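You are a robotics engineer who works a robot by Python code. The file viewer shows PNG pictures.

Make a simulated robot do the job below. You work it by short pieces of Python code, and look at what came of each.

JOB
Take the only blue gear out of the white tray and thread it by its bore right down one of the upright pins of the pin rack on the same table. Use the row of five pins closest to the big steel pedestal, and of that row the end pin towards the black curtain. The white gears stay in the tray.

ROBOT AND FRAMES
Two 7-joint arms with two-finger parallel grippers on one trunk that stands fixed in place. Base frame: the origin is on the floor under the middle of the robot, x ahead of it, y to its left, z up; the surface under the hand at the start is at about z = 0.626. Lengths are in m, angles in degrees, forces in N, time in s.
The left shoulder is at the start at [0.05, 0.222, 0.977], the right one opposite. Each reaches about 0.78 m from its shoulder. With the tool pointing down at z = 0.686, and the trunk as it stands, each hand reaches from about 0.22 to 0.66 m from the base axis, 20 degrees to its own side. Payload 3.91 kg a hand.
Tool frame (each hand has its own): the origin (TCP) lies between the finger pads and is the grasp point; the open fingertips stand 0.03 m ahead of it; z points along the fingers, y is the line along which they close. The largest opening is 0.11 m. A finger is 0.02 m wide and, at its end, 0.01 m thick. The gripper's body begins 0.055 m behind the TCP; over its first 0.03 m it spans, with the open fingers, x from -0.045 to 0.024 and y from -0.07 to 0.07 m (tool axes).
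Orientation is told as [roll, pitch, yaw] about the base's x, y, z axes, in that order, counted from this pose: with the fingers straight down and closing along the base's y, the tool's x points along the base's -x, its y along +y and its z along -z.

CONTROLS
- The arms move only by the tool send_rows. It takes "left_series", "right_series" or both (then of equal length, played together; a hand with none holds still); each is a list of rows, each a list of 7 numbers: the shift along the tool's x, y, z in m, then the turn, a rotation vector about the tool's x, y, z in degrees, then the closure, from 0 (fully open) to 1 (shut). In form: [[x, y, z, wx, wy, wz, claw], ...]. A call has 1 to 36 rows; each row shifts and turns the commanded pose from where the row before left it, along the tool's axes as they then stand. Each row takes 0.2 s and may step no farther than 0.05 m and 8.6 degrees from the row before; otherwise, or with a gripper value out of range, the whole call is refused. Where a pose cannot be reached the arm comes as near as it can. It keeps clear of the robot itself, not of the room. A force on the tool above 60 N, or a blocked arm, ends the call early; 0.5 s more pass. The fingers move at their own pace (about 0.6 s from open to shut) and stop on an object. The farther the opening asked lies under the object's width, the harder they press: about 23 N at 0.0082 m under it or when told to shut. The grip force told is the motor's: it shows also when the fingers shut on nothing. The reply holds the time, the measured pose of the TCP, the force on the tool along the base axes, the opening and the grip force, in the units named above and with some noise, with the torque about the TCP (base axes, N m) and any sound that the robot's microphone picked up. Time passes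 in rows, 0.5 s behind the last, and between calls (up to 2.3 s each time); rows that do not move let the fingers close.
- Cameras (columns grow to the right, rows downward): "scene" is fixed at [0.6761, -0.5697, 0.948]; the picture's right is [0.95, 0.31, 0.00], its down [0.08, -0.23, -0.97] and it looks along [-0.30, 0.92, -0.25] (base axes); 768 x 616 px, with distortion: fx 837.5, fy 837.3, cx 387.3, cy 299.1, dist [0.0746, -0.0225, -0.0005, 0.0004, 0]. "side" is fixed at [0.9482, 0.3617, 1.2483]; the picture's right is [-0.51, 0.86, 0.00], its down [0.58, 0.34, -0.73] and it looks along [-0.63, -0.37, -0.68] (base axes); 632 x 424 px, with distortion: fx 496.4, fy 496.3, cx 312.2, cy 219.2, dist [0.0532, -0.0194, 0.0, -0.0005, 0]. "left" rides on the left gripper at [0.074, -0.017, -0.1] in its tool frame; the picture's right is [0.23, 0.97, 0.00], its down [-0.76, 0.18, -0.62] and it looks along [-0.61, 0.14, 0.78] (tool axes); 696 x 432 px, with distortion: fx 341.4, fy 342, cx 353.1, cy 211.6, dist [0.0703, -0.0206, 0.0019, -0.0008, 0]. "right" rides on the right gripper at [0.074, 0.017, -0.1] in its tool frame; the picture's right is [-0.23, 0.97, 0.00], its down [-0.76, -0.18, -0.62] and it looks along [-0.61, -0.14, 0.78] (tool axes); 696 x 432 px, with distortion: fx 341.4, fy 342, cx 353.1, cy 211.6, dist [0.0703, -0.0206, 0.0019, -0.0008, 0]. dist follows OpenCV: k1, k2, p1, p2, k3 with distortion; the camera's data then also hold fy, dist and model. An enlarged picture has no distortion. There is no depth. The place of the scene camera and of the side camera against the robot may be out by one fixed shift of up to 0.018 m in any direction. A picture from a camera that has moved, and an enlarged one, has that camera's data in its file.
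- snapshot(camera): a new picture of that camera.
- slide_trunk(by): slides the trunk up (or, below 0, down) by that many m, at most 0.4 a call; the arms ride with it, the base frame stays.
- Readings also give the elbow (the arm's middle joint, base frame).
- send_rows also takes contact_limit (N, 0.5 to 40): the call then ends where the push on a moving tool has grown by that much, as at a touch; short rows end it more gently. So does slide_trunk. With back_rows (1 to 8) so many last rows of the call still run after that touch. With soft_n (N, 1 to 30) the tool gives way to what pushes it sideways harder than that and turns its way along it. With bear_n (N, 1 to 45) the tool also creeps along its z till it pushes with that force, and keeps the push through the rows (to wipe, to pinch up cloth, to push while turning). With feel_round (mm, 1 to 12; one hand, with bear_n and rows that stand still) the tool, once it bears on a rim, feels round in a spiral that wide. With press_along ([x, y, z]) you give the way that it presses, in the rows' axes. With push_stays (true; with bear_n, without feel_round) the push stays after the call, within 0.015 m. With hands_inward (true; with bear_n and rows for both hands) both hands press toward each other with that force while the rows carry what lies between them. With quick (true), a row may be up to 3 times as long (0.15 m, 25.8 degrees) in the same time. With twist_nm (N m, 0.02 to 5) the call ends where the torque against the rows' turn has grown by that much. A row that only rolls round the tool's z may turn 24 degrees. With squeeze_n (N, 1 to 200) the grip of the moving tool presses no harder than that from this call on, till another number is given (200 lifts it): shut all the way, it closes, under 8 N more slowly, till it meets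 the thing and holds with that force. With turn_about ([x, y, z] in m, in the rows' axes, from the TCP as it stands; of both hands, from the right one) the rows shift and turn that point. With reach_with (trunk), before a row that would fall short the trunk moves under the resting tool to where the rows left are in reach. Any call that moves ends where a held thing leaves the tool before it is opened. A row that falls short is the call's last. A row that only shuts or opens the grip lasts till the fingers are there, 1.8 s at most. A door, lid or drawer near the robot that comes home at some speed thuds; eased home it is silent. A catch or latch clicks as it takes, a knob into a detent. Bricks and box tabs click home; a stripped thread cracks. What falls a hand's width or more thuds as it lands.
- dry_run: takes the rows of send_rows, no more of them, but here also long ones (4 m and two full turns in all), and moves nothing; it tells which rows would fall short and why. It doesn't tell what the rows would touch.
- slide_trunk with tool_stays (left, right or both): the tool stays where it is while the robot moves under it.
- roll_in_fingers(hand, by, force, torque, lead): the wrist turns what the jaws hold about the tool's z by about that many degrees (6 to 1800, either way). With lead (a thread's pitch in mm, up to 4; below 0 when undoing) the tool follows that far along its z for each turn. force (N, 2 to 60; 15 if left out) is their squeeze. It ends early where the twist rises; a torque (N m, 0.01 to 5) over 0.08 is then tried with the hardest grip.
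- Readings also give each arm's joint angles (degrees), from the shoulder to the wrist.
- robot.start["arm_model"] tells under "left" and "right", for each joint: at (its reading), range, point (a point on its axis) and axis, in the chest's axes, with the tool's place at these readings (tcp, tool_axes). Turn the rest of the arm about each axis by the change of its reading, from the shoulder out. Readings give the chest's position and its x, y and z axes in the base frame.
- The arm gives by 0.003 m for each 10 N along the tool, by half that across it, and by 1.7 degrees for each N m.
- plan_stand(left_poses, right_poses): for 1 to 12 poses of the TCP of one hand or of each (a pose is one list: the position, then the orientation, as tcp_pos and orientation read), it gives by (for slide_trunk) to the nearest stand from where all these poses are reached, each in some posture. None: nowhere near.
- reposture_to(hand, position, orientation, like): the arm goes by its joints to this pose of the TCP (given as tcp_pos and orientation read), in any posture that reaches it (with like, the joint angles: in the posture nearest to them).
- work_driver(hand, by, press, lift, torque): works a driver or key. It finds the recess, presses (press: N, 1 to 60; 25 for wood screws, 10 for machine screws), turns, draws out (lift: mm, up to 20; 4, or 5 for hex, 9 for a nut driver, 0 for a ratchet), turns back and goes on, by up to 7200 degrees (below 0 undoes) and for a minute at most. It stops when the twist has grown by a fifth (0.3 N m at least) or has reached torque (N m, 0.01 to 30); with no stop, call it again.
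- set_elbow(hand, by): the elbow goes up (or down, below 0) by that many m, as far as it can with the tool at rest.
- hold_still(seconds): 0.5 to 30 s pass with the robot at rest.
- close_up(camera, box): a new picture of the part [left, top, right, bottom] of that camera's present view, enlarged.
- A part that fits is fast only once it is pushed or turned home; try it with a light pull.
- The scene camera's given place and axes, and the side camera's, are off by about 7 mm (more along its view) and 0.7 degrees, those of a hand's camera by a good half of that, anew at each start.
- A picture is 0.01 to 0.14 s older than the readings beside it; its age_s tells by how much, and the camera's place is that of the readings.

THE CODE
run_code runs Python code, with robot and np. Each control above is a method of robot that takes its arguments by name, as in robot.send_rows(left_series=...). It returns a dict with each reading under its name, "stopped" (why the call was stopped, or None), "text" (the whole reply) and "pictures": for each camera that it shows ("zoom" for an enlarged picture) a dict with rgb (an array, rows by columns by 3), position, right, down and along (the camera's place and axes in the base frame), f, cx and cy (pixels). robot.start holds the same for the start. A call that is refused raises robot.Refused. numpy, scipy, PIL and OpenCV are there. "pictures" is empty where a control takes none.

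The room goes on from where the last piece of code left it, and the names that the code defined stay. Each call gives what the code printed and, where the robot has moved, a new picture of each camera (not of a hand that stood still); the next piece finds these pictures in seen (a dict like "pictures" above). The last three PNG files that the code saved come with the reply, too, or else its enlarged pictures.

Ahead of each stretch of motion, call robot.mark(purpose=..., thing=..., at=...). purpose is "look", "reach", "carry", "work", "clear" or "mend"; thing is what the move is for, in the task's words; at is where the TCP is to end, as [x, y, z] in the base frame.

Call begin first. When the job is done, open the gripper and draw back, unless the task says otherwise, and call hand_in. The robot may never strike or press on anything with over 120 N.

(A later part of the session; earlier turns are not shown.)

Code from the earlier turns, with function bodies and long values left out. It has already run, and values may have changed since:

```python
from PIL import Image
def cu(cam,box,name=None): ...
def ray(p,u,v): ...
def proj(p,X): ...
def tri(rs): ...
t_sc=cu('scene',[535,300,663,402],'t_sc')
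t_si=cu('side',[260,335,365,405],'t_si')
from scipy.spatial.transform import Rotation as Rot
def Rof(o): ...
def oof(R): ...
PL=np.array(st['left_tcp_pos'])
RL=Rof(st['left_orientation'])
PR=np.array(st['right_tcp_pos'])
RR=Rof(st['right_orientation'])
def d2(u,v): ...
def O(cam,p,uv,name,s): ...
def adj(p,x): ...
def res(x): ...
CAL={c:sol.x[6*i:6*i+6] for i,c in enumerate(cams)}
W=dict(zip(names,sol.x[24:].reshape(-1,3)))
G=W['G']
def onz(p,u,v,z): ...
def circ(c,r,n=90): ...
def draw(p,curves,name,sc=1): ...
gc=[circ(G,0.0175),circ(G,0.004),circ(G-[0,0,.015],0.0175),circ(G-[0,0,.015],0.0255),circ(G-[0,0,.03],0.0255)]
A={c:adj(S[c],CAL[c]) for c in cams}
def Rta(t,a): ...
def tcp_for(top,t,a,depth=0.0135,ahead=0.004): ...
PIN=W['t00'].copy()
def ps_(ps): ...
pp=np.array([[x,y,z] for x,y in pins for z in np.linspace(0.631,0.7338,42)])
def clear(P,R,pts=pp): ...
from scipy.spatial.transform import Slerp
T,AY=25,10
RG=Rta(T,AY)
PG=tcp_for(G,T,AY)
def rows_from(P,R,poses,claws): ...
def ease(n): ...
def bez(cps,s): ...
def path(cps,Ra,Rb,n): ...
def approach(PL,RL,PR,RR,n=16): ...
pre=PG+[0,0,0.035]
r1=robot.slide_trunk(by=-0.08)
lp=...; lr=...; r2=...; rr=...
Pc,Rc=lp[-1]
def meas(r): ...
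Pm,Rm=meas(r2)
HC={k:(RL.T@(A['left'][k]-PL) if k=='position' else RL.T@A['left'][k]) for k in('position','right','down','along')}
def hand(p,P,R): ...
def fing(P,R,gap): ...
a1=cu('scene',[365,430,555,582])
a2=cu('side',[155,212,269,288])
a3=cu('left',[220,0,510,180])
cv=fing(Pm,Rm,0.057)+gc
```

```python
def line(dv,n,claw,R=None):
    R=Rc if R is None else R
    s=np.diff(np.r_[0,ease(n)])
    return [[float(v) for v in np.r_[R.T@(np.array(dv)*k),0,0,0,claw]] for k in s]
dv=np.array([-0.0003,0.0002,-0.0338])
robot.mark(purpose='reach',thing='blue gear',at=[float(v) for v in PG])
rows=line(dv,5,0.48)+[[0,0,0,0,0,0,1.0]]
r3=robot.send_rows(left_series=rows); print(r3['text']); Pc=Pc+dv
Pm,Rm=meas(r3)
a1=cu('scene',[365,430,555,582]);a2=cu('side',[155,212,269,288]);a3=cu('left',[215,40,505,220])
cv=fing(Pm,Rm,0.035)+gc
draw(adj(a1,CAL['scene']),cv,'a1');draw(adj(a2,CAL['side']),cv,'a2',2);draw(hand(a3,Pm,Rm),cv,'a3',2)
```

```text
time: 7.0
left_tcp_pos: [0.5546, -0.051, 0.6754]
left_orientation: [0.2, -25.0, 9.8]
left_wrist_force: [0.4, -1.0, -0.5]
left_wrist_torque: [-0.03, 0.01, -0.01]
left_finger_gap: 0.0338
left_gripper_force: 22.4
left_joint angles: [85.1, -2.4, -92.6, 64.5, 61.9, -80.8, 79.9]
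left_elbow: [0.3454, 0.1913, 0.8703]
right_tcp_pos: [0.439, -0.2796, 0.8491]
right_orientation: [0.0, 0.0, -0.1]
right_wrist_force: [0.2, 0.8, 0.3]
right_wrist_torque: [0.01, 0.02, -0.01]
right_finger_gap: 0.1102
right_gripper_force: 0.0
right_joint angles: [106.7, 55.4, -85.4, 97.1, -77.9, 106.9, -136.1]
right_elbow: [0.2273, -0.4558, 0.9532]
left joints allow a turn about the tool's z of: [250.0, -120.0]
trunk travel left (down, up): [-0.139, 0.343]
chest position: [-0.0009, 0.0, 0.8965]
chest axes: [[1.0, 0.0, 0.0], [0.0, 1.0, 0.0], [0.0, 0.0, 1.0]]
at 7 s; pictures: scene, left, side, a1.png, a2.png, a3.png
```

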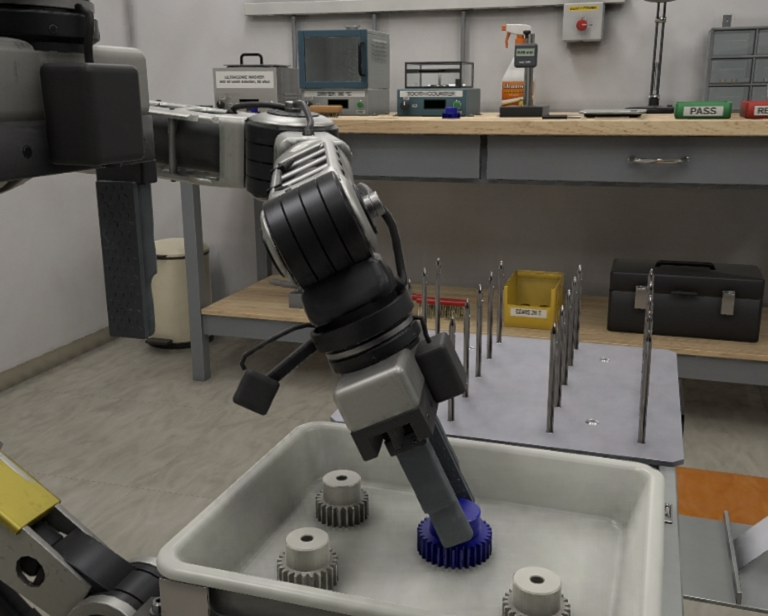

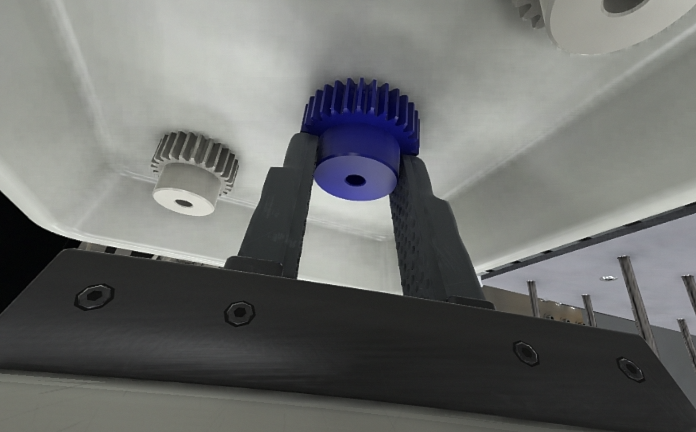

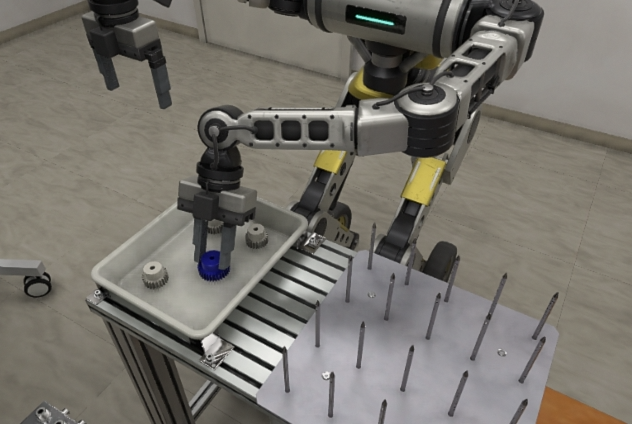

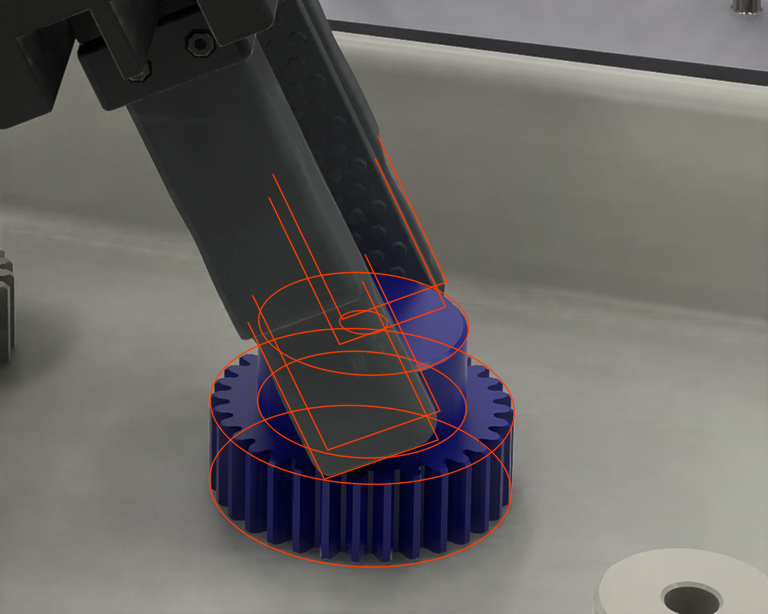

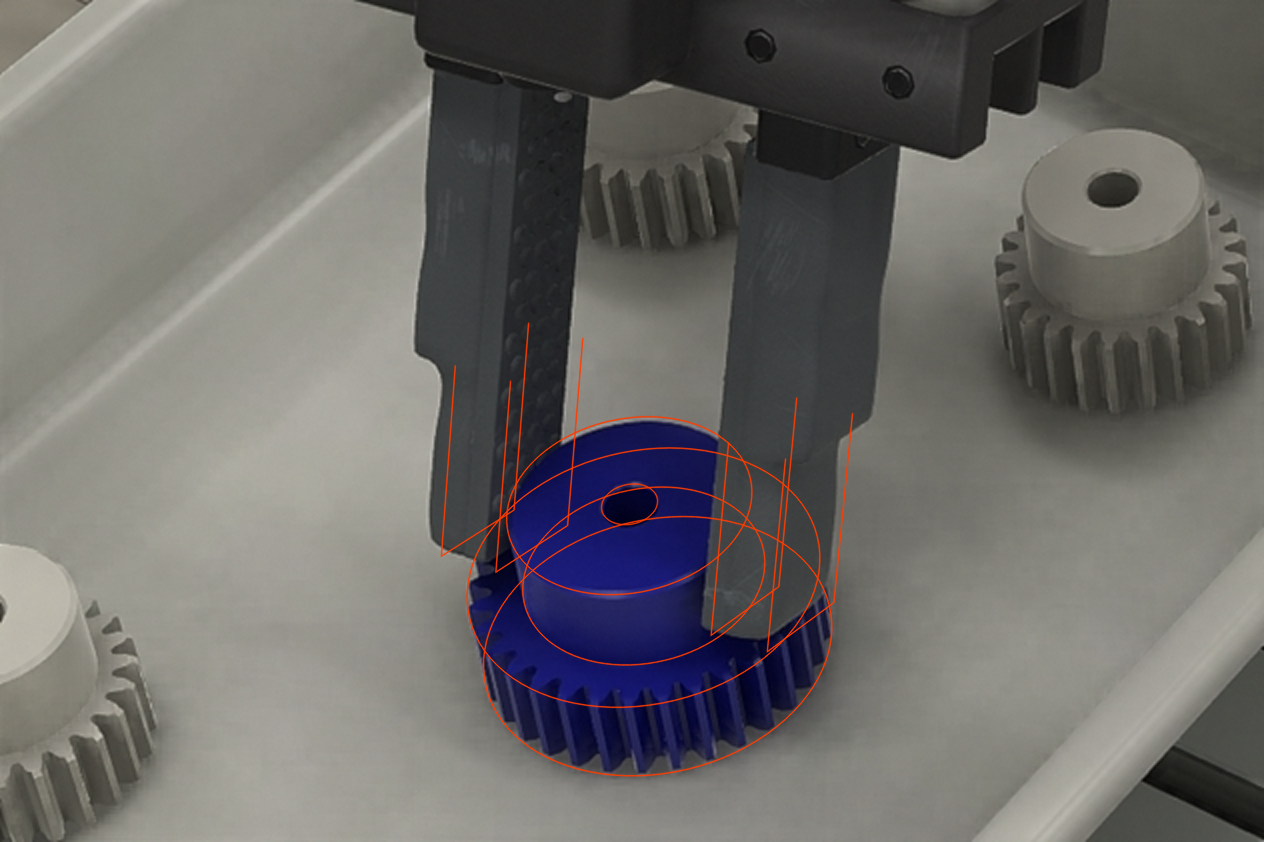

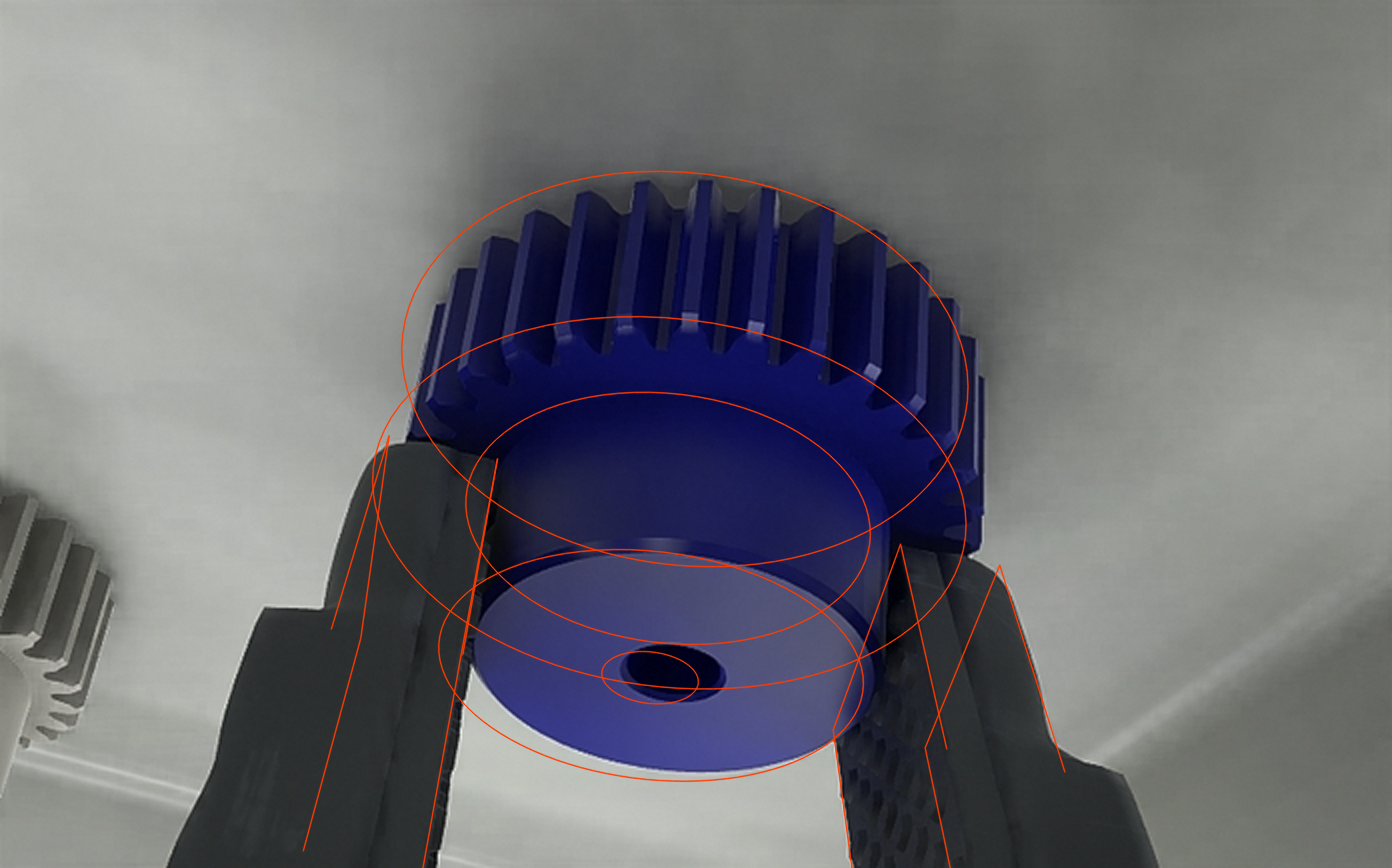

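```python
ref_hand=a3
dv=np.array([PIN[0]-G[0],PIN[1]-G[1],PIN[2]+0.010-(G[2]-0.03)]); Pe=Pc+dv
lp=path([Pc,Pc+[0,0,0.14],Pe+[-0.01,-0.03,0.06],Pe],Rc,Rc,15)
ok=True
for p,r in lp:
    gb=G-[0,0,0.03]+(p-Pc); q=pp-gb
    dg=np.hypot(np.maximum(0,np.hypot(q[:,0],q[:,1])-0.0255),np.maximum(0,-q[:,2])).min()
    print(gb,round(dg*1000),min(min(v) for v in clear(p,r).values())); ok&=dg>0.009
rows=rows_from(Pc,Rc,lp,[1]*15)
d=robot.dry_run(left_series=rows+line([0,0,-0.115],8,1))['text']; print(d)
if ok and 'every row is in reach' in d:
    robot.mark(purpose='carry',thing='blue gear',at=[float(v) for v in Pe])
    r4=robot.send_rows(left_series=rows); print(r4['text']); Pc=Pe; Gn=G+dv
```

```text
[ 0.5633 -0.0514  0.6333] 196 164
[ 0.5637 -0.0506  0.6452] 195 164
[ 0.5656 -0.0474  0.6632] 192 163
[ 0.5699 -0.0398  0.6852] 184 161
[ 0.5776 -0.0264  0.7083] 169 147
[ 0.5885 -0.0071  0.7296] 149 129
[0.6019 0.0167 0.7473] 125 110
[0.6168 0.0433 0.7603] 102 91
[0.6321 0.0708 0.7685] 82 75
[0.6468 0.0977 0.7719] 64 68
[0.6599 0.1222 0.7706] 44 63
[0.6704 0.1426 0.7649] 31 52
[0.6774 0.157  0.756 ] 22 42
[0.6806 0.1646 0.7474] 14 35
[0.6813 0.1667 0.7438] 10 33
every row is in reach
time: 10.4
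left_tcp_pos: [0.6735, 0.1676, 0.7901]
left_orientation: [0.2, -25.0, 9.9]
left_wrist_force: [0.0, 0.1, 0.5]
left_wrist_torque: [-0.04, 0.01, -0.01]
left_finger_gap: 0.0338
left_gripper_force: 23.2
left_joint angles: [94.6, 15.9, -84.3, 47.3, 72.0, -79.4, 41.7]
left_elbow: [0.3406, 0.2853, 0.9245]
right_tcp_pos: [0.4392, -0.2794, 0.8491]
right_orientation: [0.0, 0.0, -0.1]
right_wrist_force: [0.1, -0.8, 0.0]
right_wrist_torque: [0.0, 0.02, 0.01]
right_finger_gap: 0.1102
right_gripper_force: 0.0
right_joint angles: [107.0, 55.4, -85.8, 97.1, -77.8, 106.7, -136.1]
right_elbow: [0.2264, -0.4542, 0.9523]
left joints allow a turn about the tool's z of: [210.0, -130.0]
trunk travel left (down, up): [-0.139, 0.343]
chest position: [-0.0009, 0.0, 0.8968]
chest axes: [[1.0, 0.0, 0.0], [0.0, 1.0, 0.0], [0.0, 0.0, 1.0]]
at 10 s; pictures: scene, left, side
```

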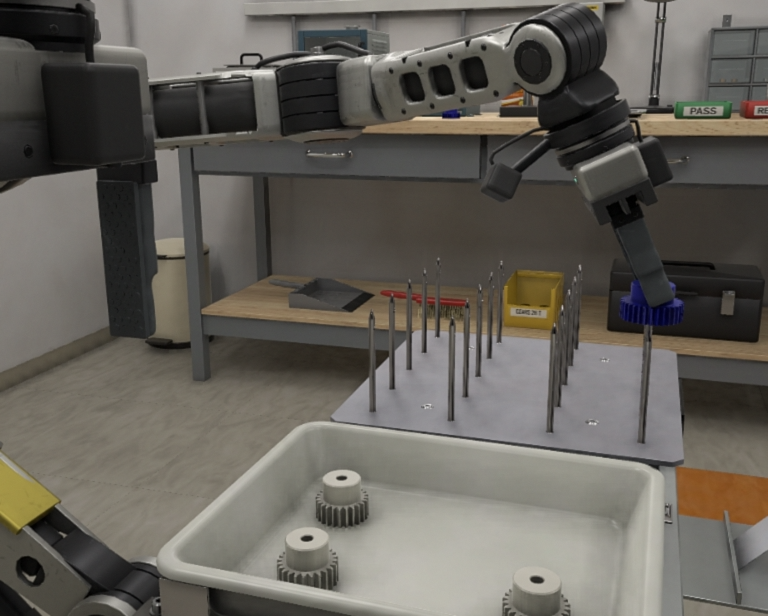

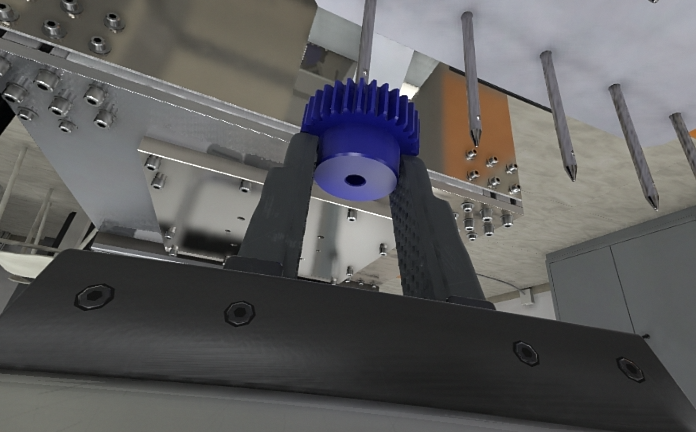

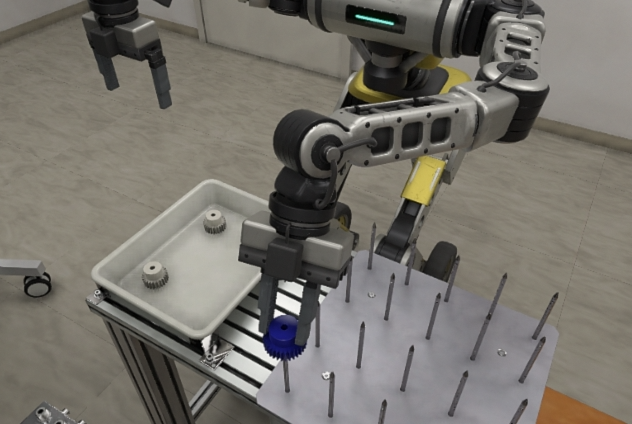

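```python
def gcs(G): return [circ(G,0.0175),circ(G,0.004),circ(G-[0,0,.015],0.0255),circ(G-[0,0,.03],0.0255)]
ax=[np.array([W['b00'],PIN,PIN+(PIN-W['b00'])*0.5])]
Pm,Rm=meas(r4)
b1=cu('scene',[588,262,716,364],'b1');b2=cu('side',[232,305,337,375],'b2');b3=cu('left',[215,0,535,210],'b3')
draw(adj(b1,CAL['scene']),gcs(Gn)+ax,'a1');draw(adj(b2,CAL['side']),gcs(Gn)+ax,'a2',2);draw(hand(b3,Pm,Rm),gcs(Gn)+ax,'a3',2)
print(Gn)
```

```text
[0.6813 0.1667 0.7738]
at 10 s; pictures: a1.png, a2.png, a3.png
```

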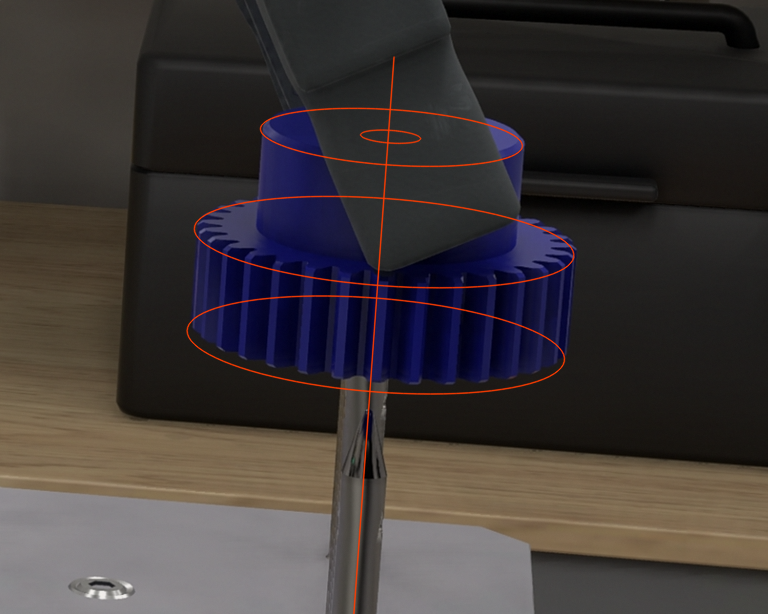

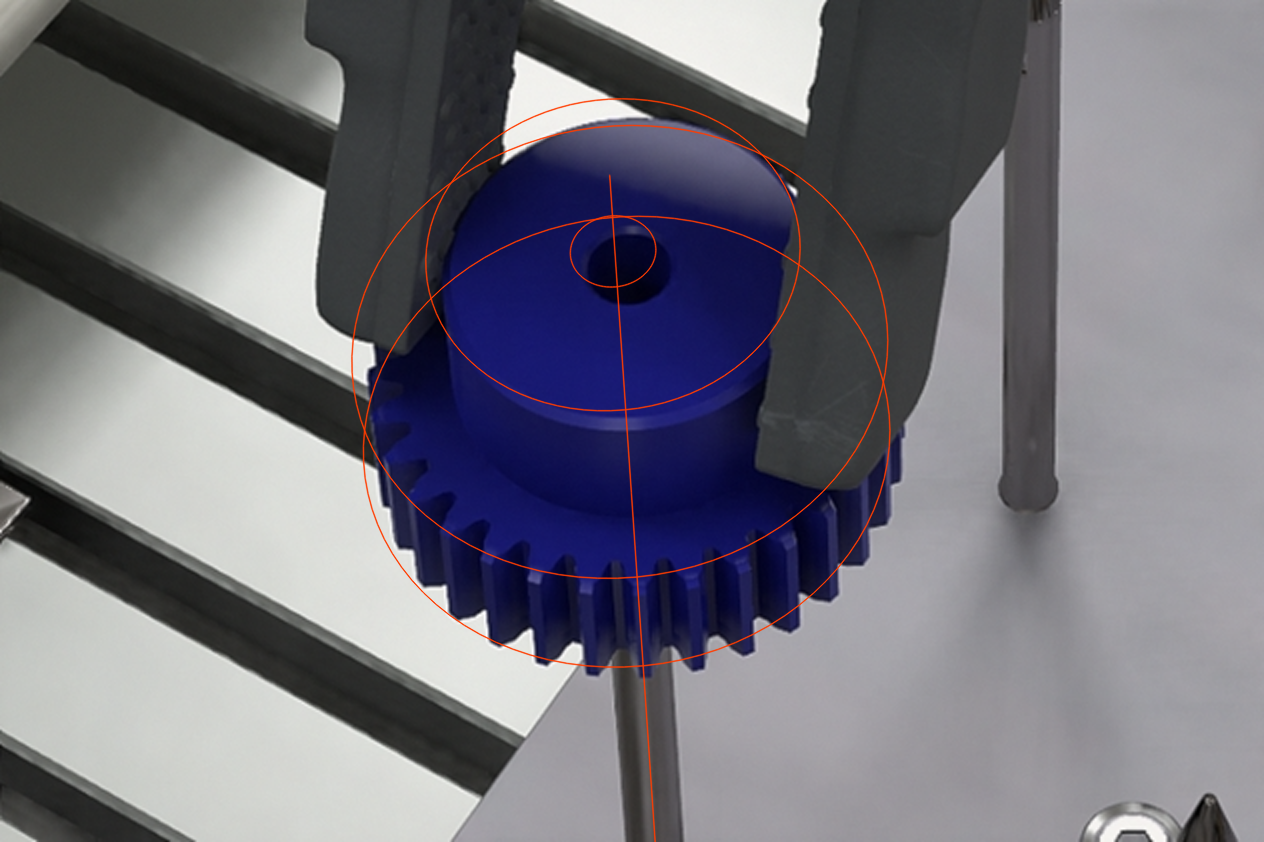

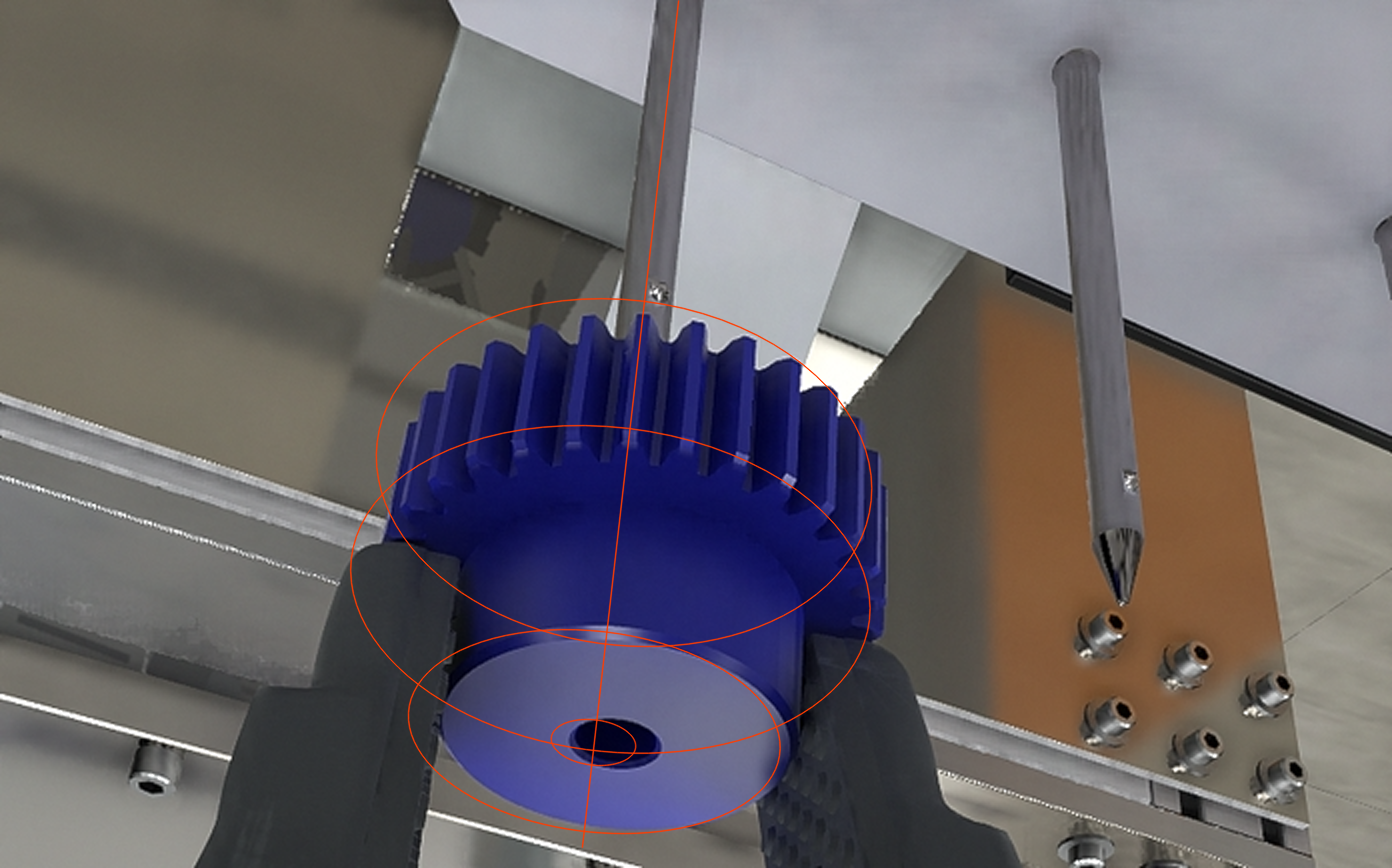

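```python
now=cu('left',[215,40,505,220])
def blue(p):
    a=p['rgb'].astype(int); return (a[...,2]>1.45*a[...,0]+6)&(a[...,2]>1.45*a[...,1]+6)
m0,m1=blue(ref_hand),blue(now)
Image.fromarray((np.dstack([m0,m1,m1])*255).astype(np.uint8)).save('a3.png')
B1,B2=adj(b1,CAL['scene']),adj(b2,CAL['side'])
Gm,e=tri([ray(B1,392.5,136),ray(B2,313.5,132)]); print(Gm,e)
print('tip by the same two cameras',tri([ray(adj(t_sc,CAL['scene']),683,181),ray(adj(t_si,CAL['side']),146.5,67)]))
draw(B1,gcs(Gm)+ax,'a1',2);draw(B2,gcs(Gm)+ax,'a2',2)
```

```text
[0.6817 0.1685 0.7734] [0.0, 0.0]
tip by the same two cameras (array([0.6814, 0.1667, 0.7339]), [0.0, 0.0])
at 10 s; pictures: a3.png, a1.png, a2.png
```

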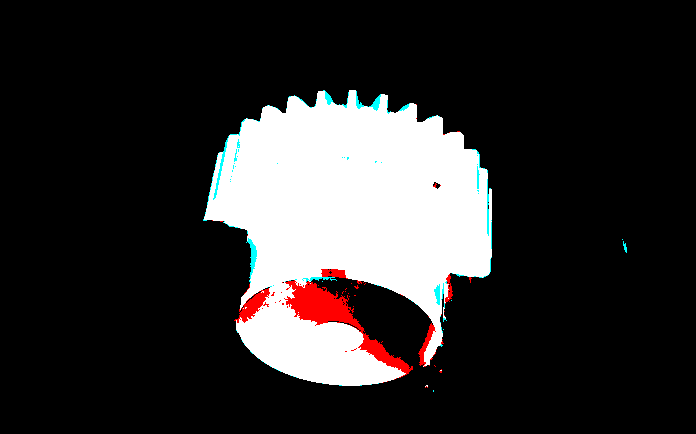

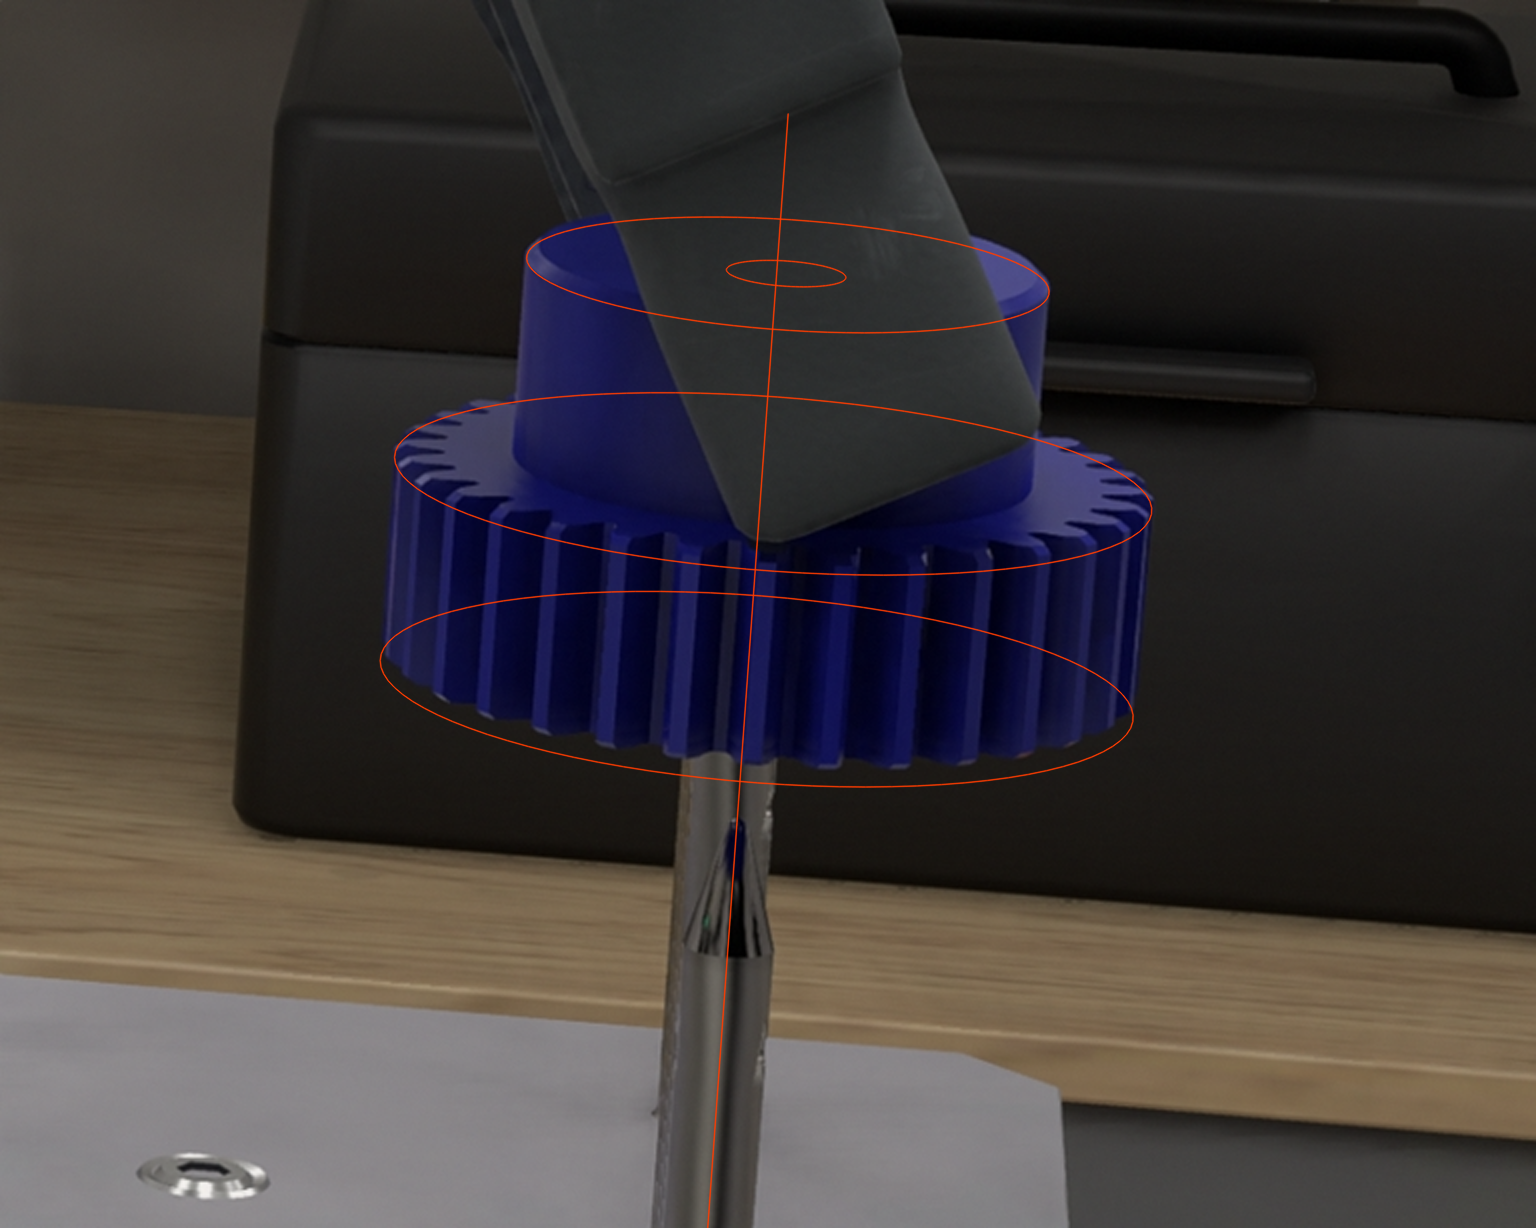

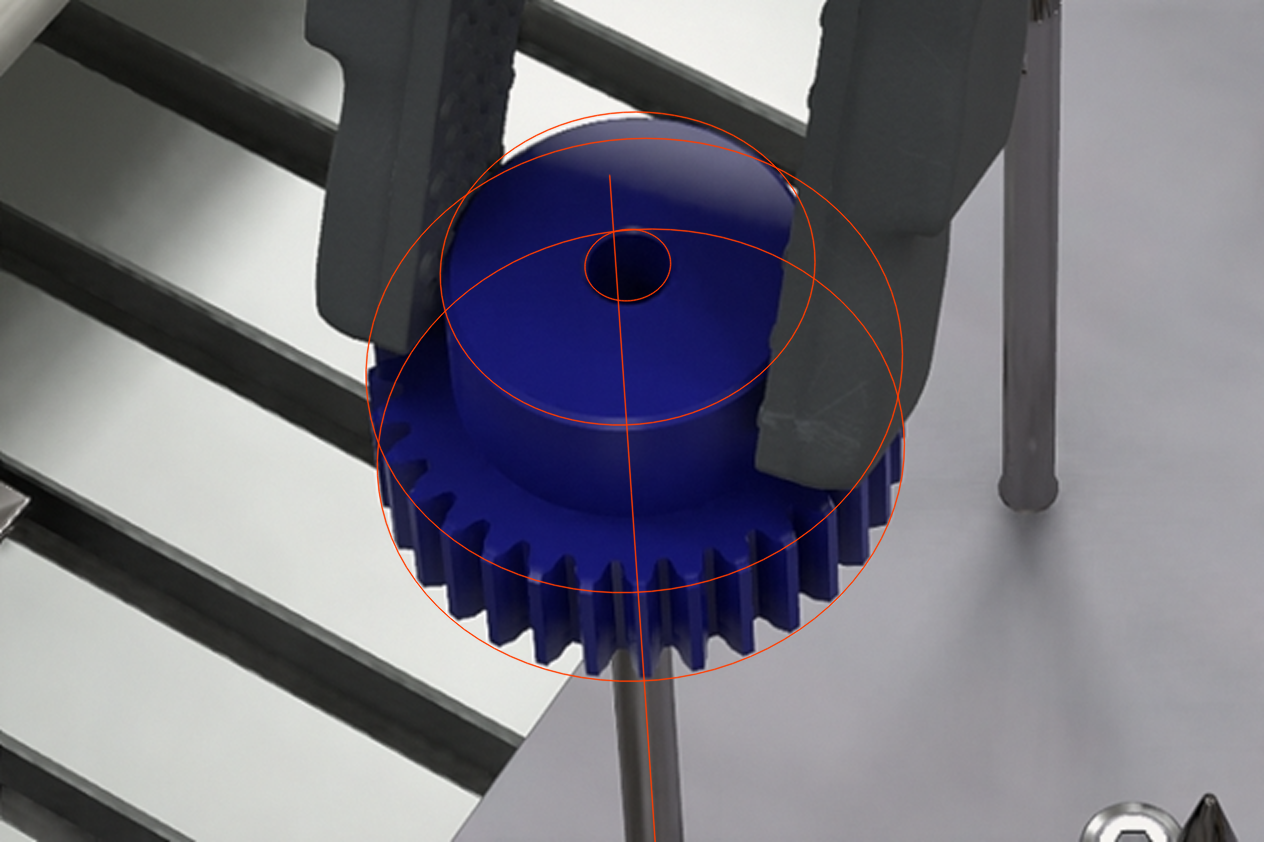

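```python
steps=[[-0.0002,-0.0009,-0.002],[-0.0002,-0.0009,-0.004]]+[[0,0,-0.004]]*4+[[0.00002,0,-0.005]]*16+[[0,0,-0.004],[0,0,-0.003],[0,0,-0.002]]+[[0,0,-0.0007]]*6
tot=np.sum(steps,0); print(tot,len(steps))
rows=[[float(v) for v in np.r_[Rc.T@np.array(s),0,0,0,1]] for s in steps]
robot.mark(purpose='carry',thing='blue gear onto the end pin of the pin rack',at=[float(v) for v in Pm+[0,-0.0018,-0.113]])
r5=robot.send_rows(left_series=rows,contact_limit=6); print(r5['text'])
c1=cu('scene',[490,270,740,470],'a1');c2=cu('side',[215,320,371,424],'a2')
```

```text
[-0.0001 -0.0018 -0.1152] 31
time: 16.7
left_tcp_pos: [0.6722, 0.1639, 0.678]
left_orientation: [0.3, -25.0, 9.8]
left_wrist_force: [-1.6, 3.4, 1.7]
left_wrist_torque: [0.06, 0.01, 0.04]
left_finger_gap: 0.0338
left_gripper_force: 22.1
left_joint angles: [84.0, 16.1, -87.6, 48.2, 67.3, -68.8, 45.9]
left_elbow: [0.3399, 0.2842, 0.8697]
right_tcp_pos: [0.439, -0.2793, 0.8493]
right_orientation: [0.0, 0.0, -0.1]
right_wrist_force: [-0.8, 1.0, -0.4]
right_wrist_torque: [0.02, 0.01, 0.0]
right_finger_gap: 0.1102
right_gripper_force: 0.1
right_joint angles: [106.9, 55.4, -85.8, 97.1, -77.8, 106.6, -136.1]
right_elbow: [0.2264, -0.4542, 0.9523]
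left joints allow a turn about the tool's z of: [220.0, -130.0]
trunk travel left (down, up): [-0.139, 0.343]
chest position: [0.0011, 0.0002, 0.8981]
chest axes: [[1.0, 0.0, 0.0003], [0.0, 1.0, -0.0001], [-0.0003, 0.0001, 1.0]]
at 17 s; pictures: scene, left, side, a1.png, a2.png
```

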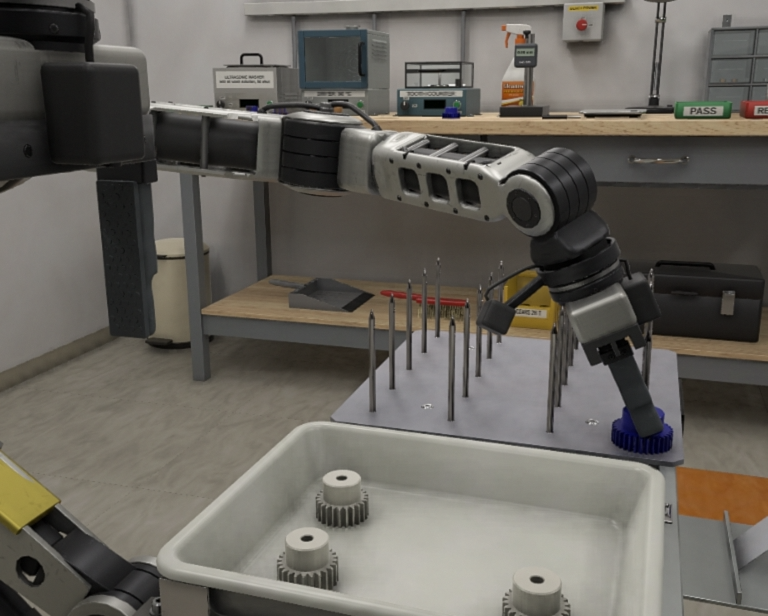

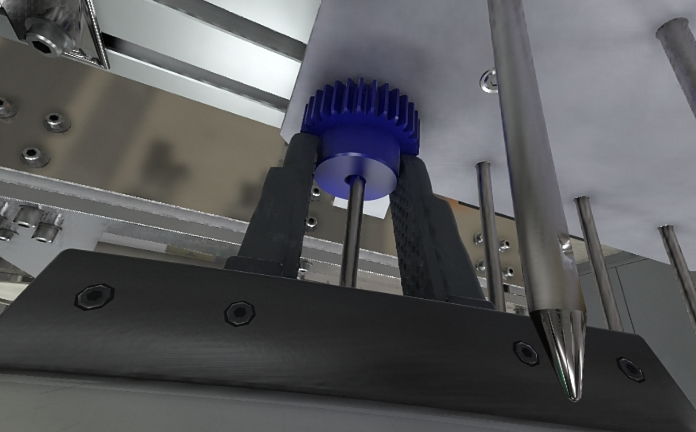

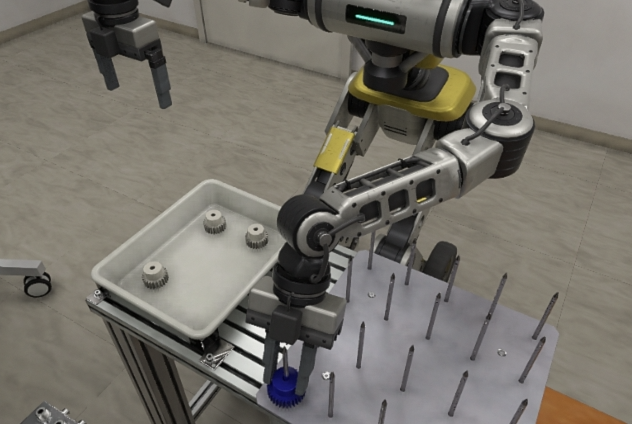

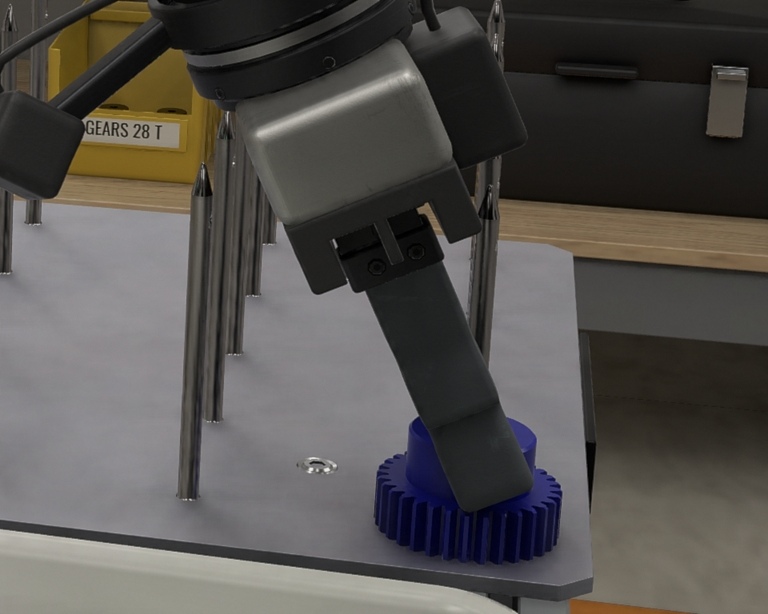

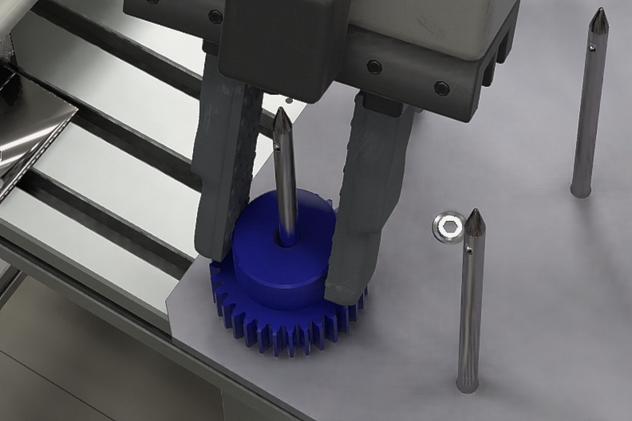

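```python
print(r5['stopped'])
c1=cu('scene',[578,378,706,480]);c2=cu('side',[235,350,340,420])
Gs=np.array([0.6821,0.1662,0.661])
draw(adj(c1,CAL['scene']),gcs(Gs),'a1',2);draw(adj(c2,CAL['side']),gcs(Gs),'a2',2)
```

```text
None
at 17 s; pictures: a1.png, a2.png
```

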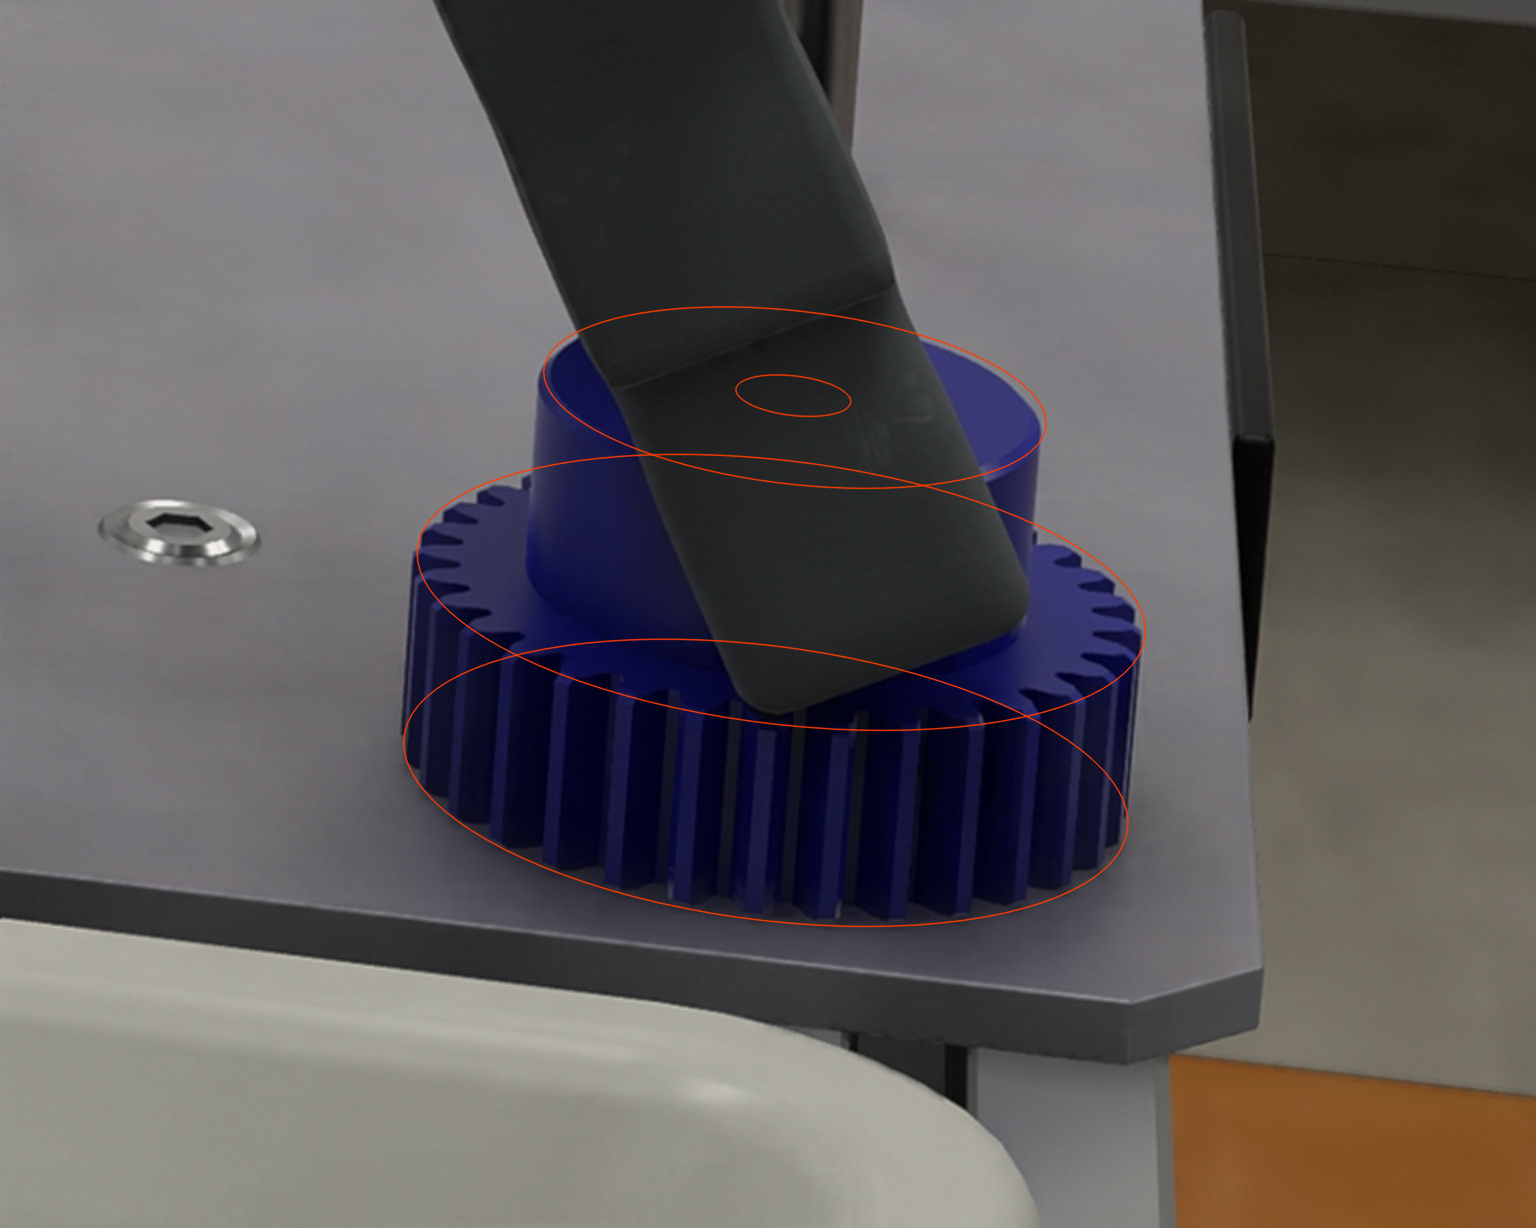

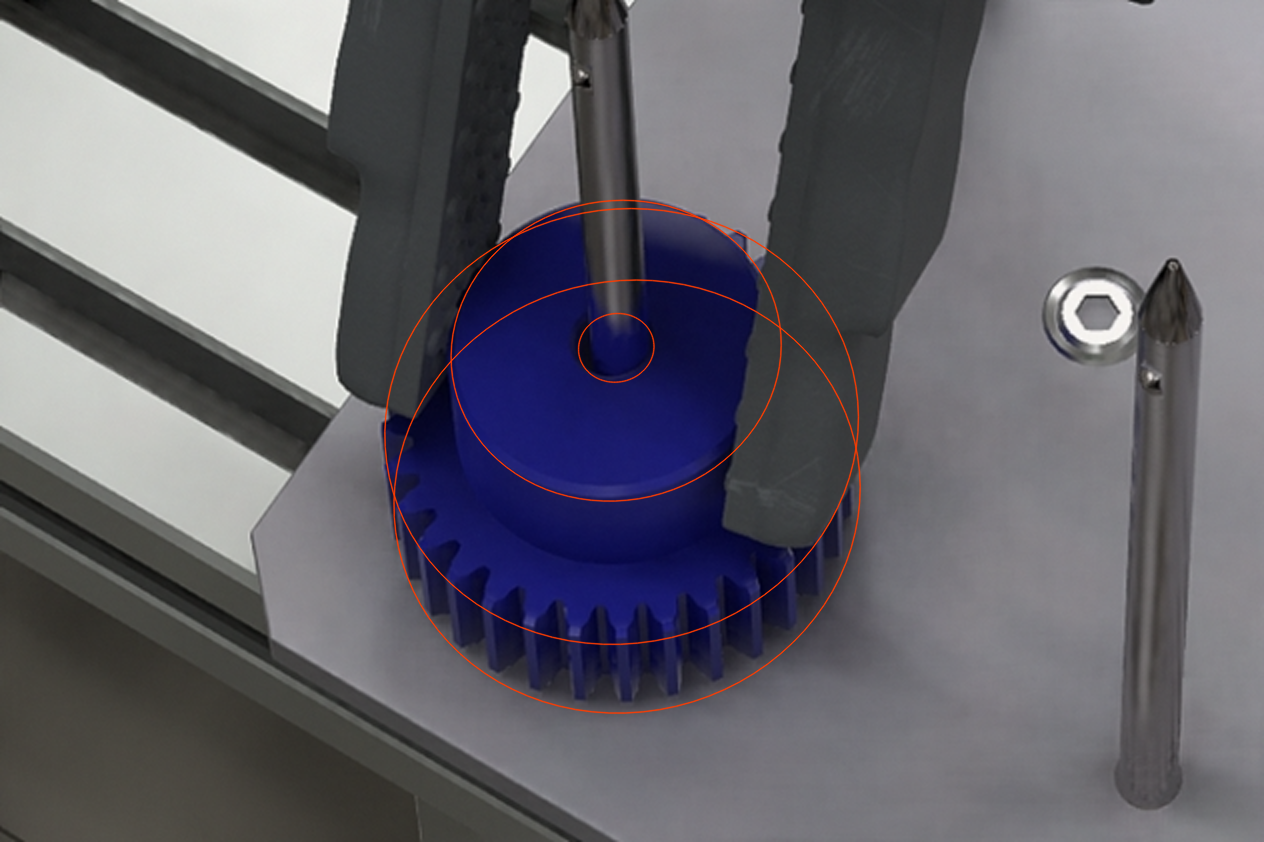

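```python
Pm,Rm=meas(r5); Pe=Pm+[-0.05,0,0.17]
lp=path([Pm,Pm+[0,0,0.12],Pm+[0,0,0.16],Pe],Rc,Rc,11)
cl=[0.55 if p[2]-Pm[2]<0.12 else 0.0 for p,r in lp]
mins=[min(min(v) for v in clear(p,r).values()) for p,r in lp]; print(mins,cl)
rows=[[0,0,0,0,0,0,0.55]]+rows_from(Pm,Rc,lp,cl)
d=robot.dry_run(left_series=rows)['text']; print(d)
if min(mins)>=8 and 'every row is in reach' in d:
    robot.mark(purpose='clear',thing='blue gear',at=[float(v) for v in Pe])
    r6=robot.send_rows(left_series=rows); print(r6['text'])
    c1=cu('scene',[520,300,745,480],'a1');c2=cu('side',[215,320,371,424],'a2')
    for n in ('W1','W2','W3'): print(n,proj(A['scene'],W[n]))
```

```text
[13, 16, 16, 16, 17, 29, 52, 73, 85, 85, 85] [0.55, 0.55, 0.55, 0.55, 0.55, 0.55, 0.0, 0.0, 0.0, 0.0, 0.0]
every row is in reach
time: 20.1
left_tcp_pos: [0.6237, 0.1637, 0.8475]
left_orientation: [0.0, -25.1, 10.0]
left_wrist_force: [0.0, -1.2, 1.0]
left_wrist_torque: [0.0, 0.02, 0.01]
left_finger_gap: 0.1102
left_gripper_force: 0.1
left_joint angles: [99.5, 23.9, -81.9, 65.5, 73.4, -88.7, 50.3]
left_elbow: [0.3247, 0.3247, 0.9482]
right_tcp_pos: [0.4392, -0.2794, 0.8492]
right_orientation: [0.0, 0.0, -0.1]
right_wrist_force: [0.4, 0.4, -0.4]
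right_wrist_torque: [0.02, -0.01, -0.03]
right_finger_gap: 0.1102
right_gripper_force: 0.1
right_joint angles: [107.0, 55.3, -85.8, 97.0, -77.8, 106.7, -136.1]
right_elbow: [0.2276, -0.4585, 0.9507]
left joints allow a turn about the tool's z of: [220.0, -120.0]
trunk travel left (down, up): [-0.139, 0.343]
chest position: [0.0006, -0.0003, 0.8965]
chest axes: [[1.0, 0.0, 0.0001], [0.0, 1.0, 0.0], [-0.0001, 0.0, 1.0]]
W1 [[341.1694 477.7725]]
W2 [[306.719  537.6989]]
W3 [[536.6965 579.3385]]
at 20 s; pictures: scene, left, side, a1.png, a2.png
```

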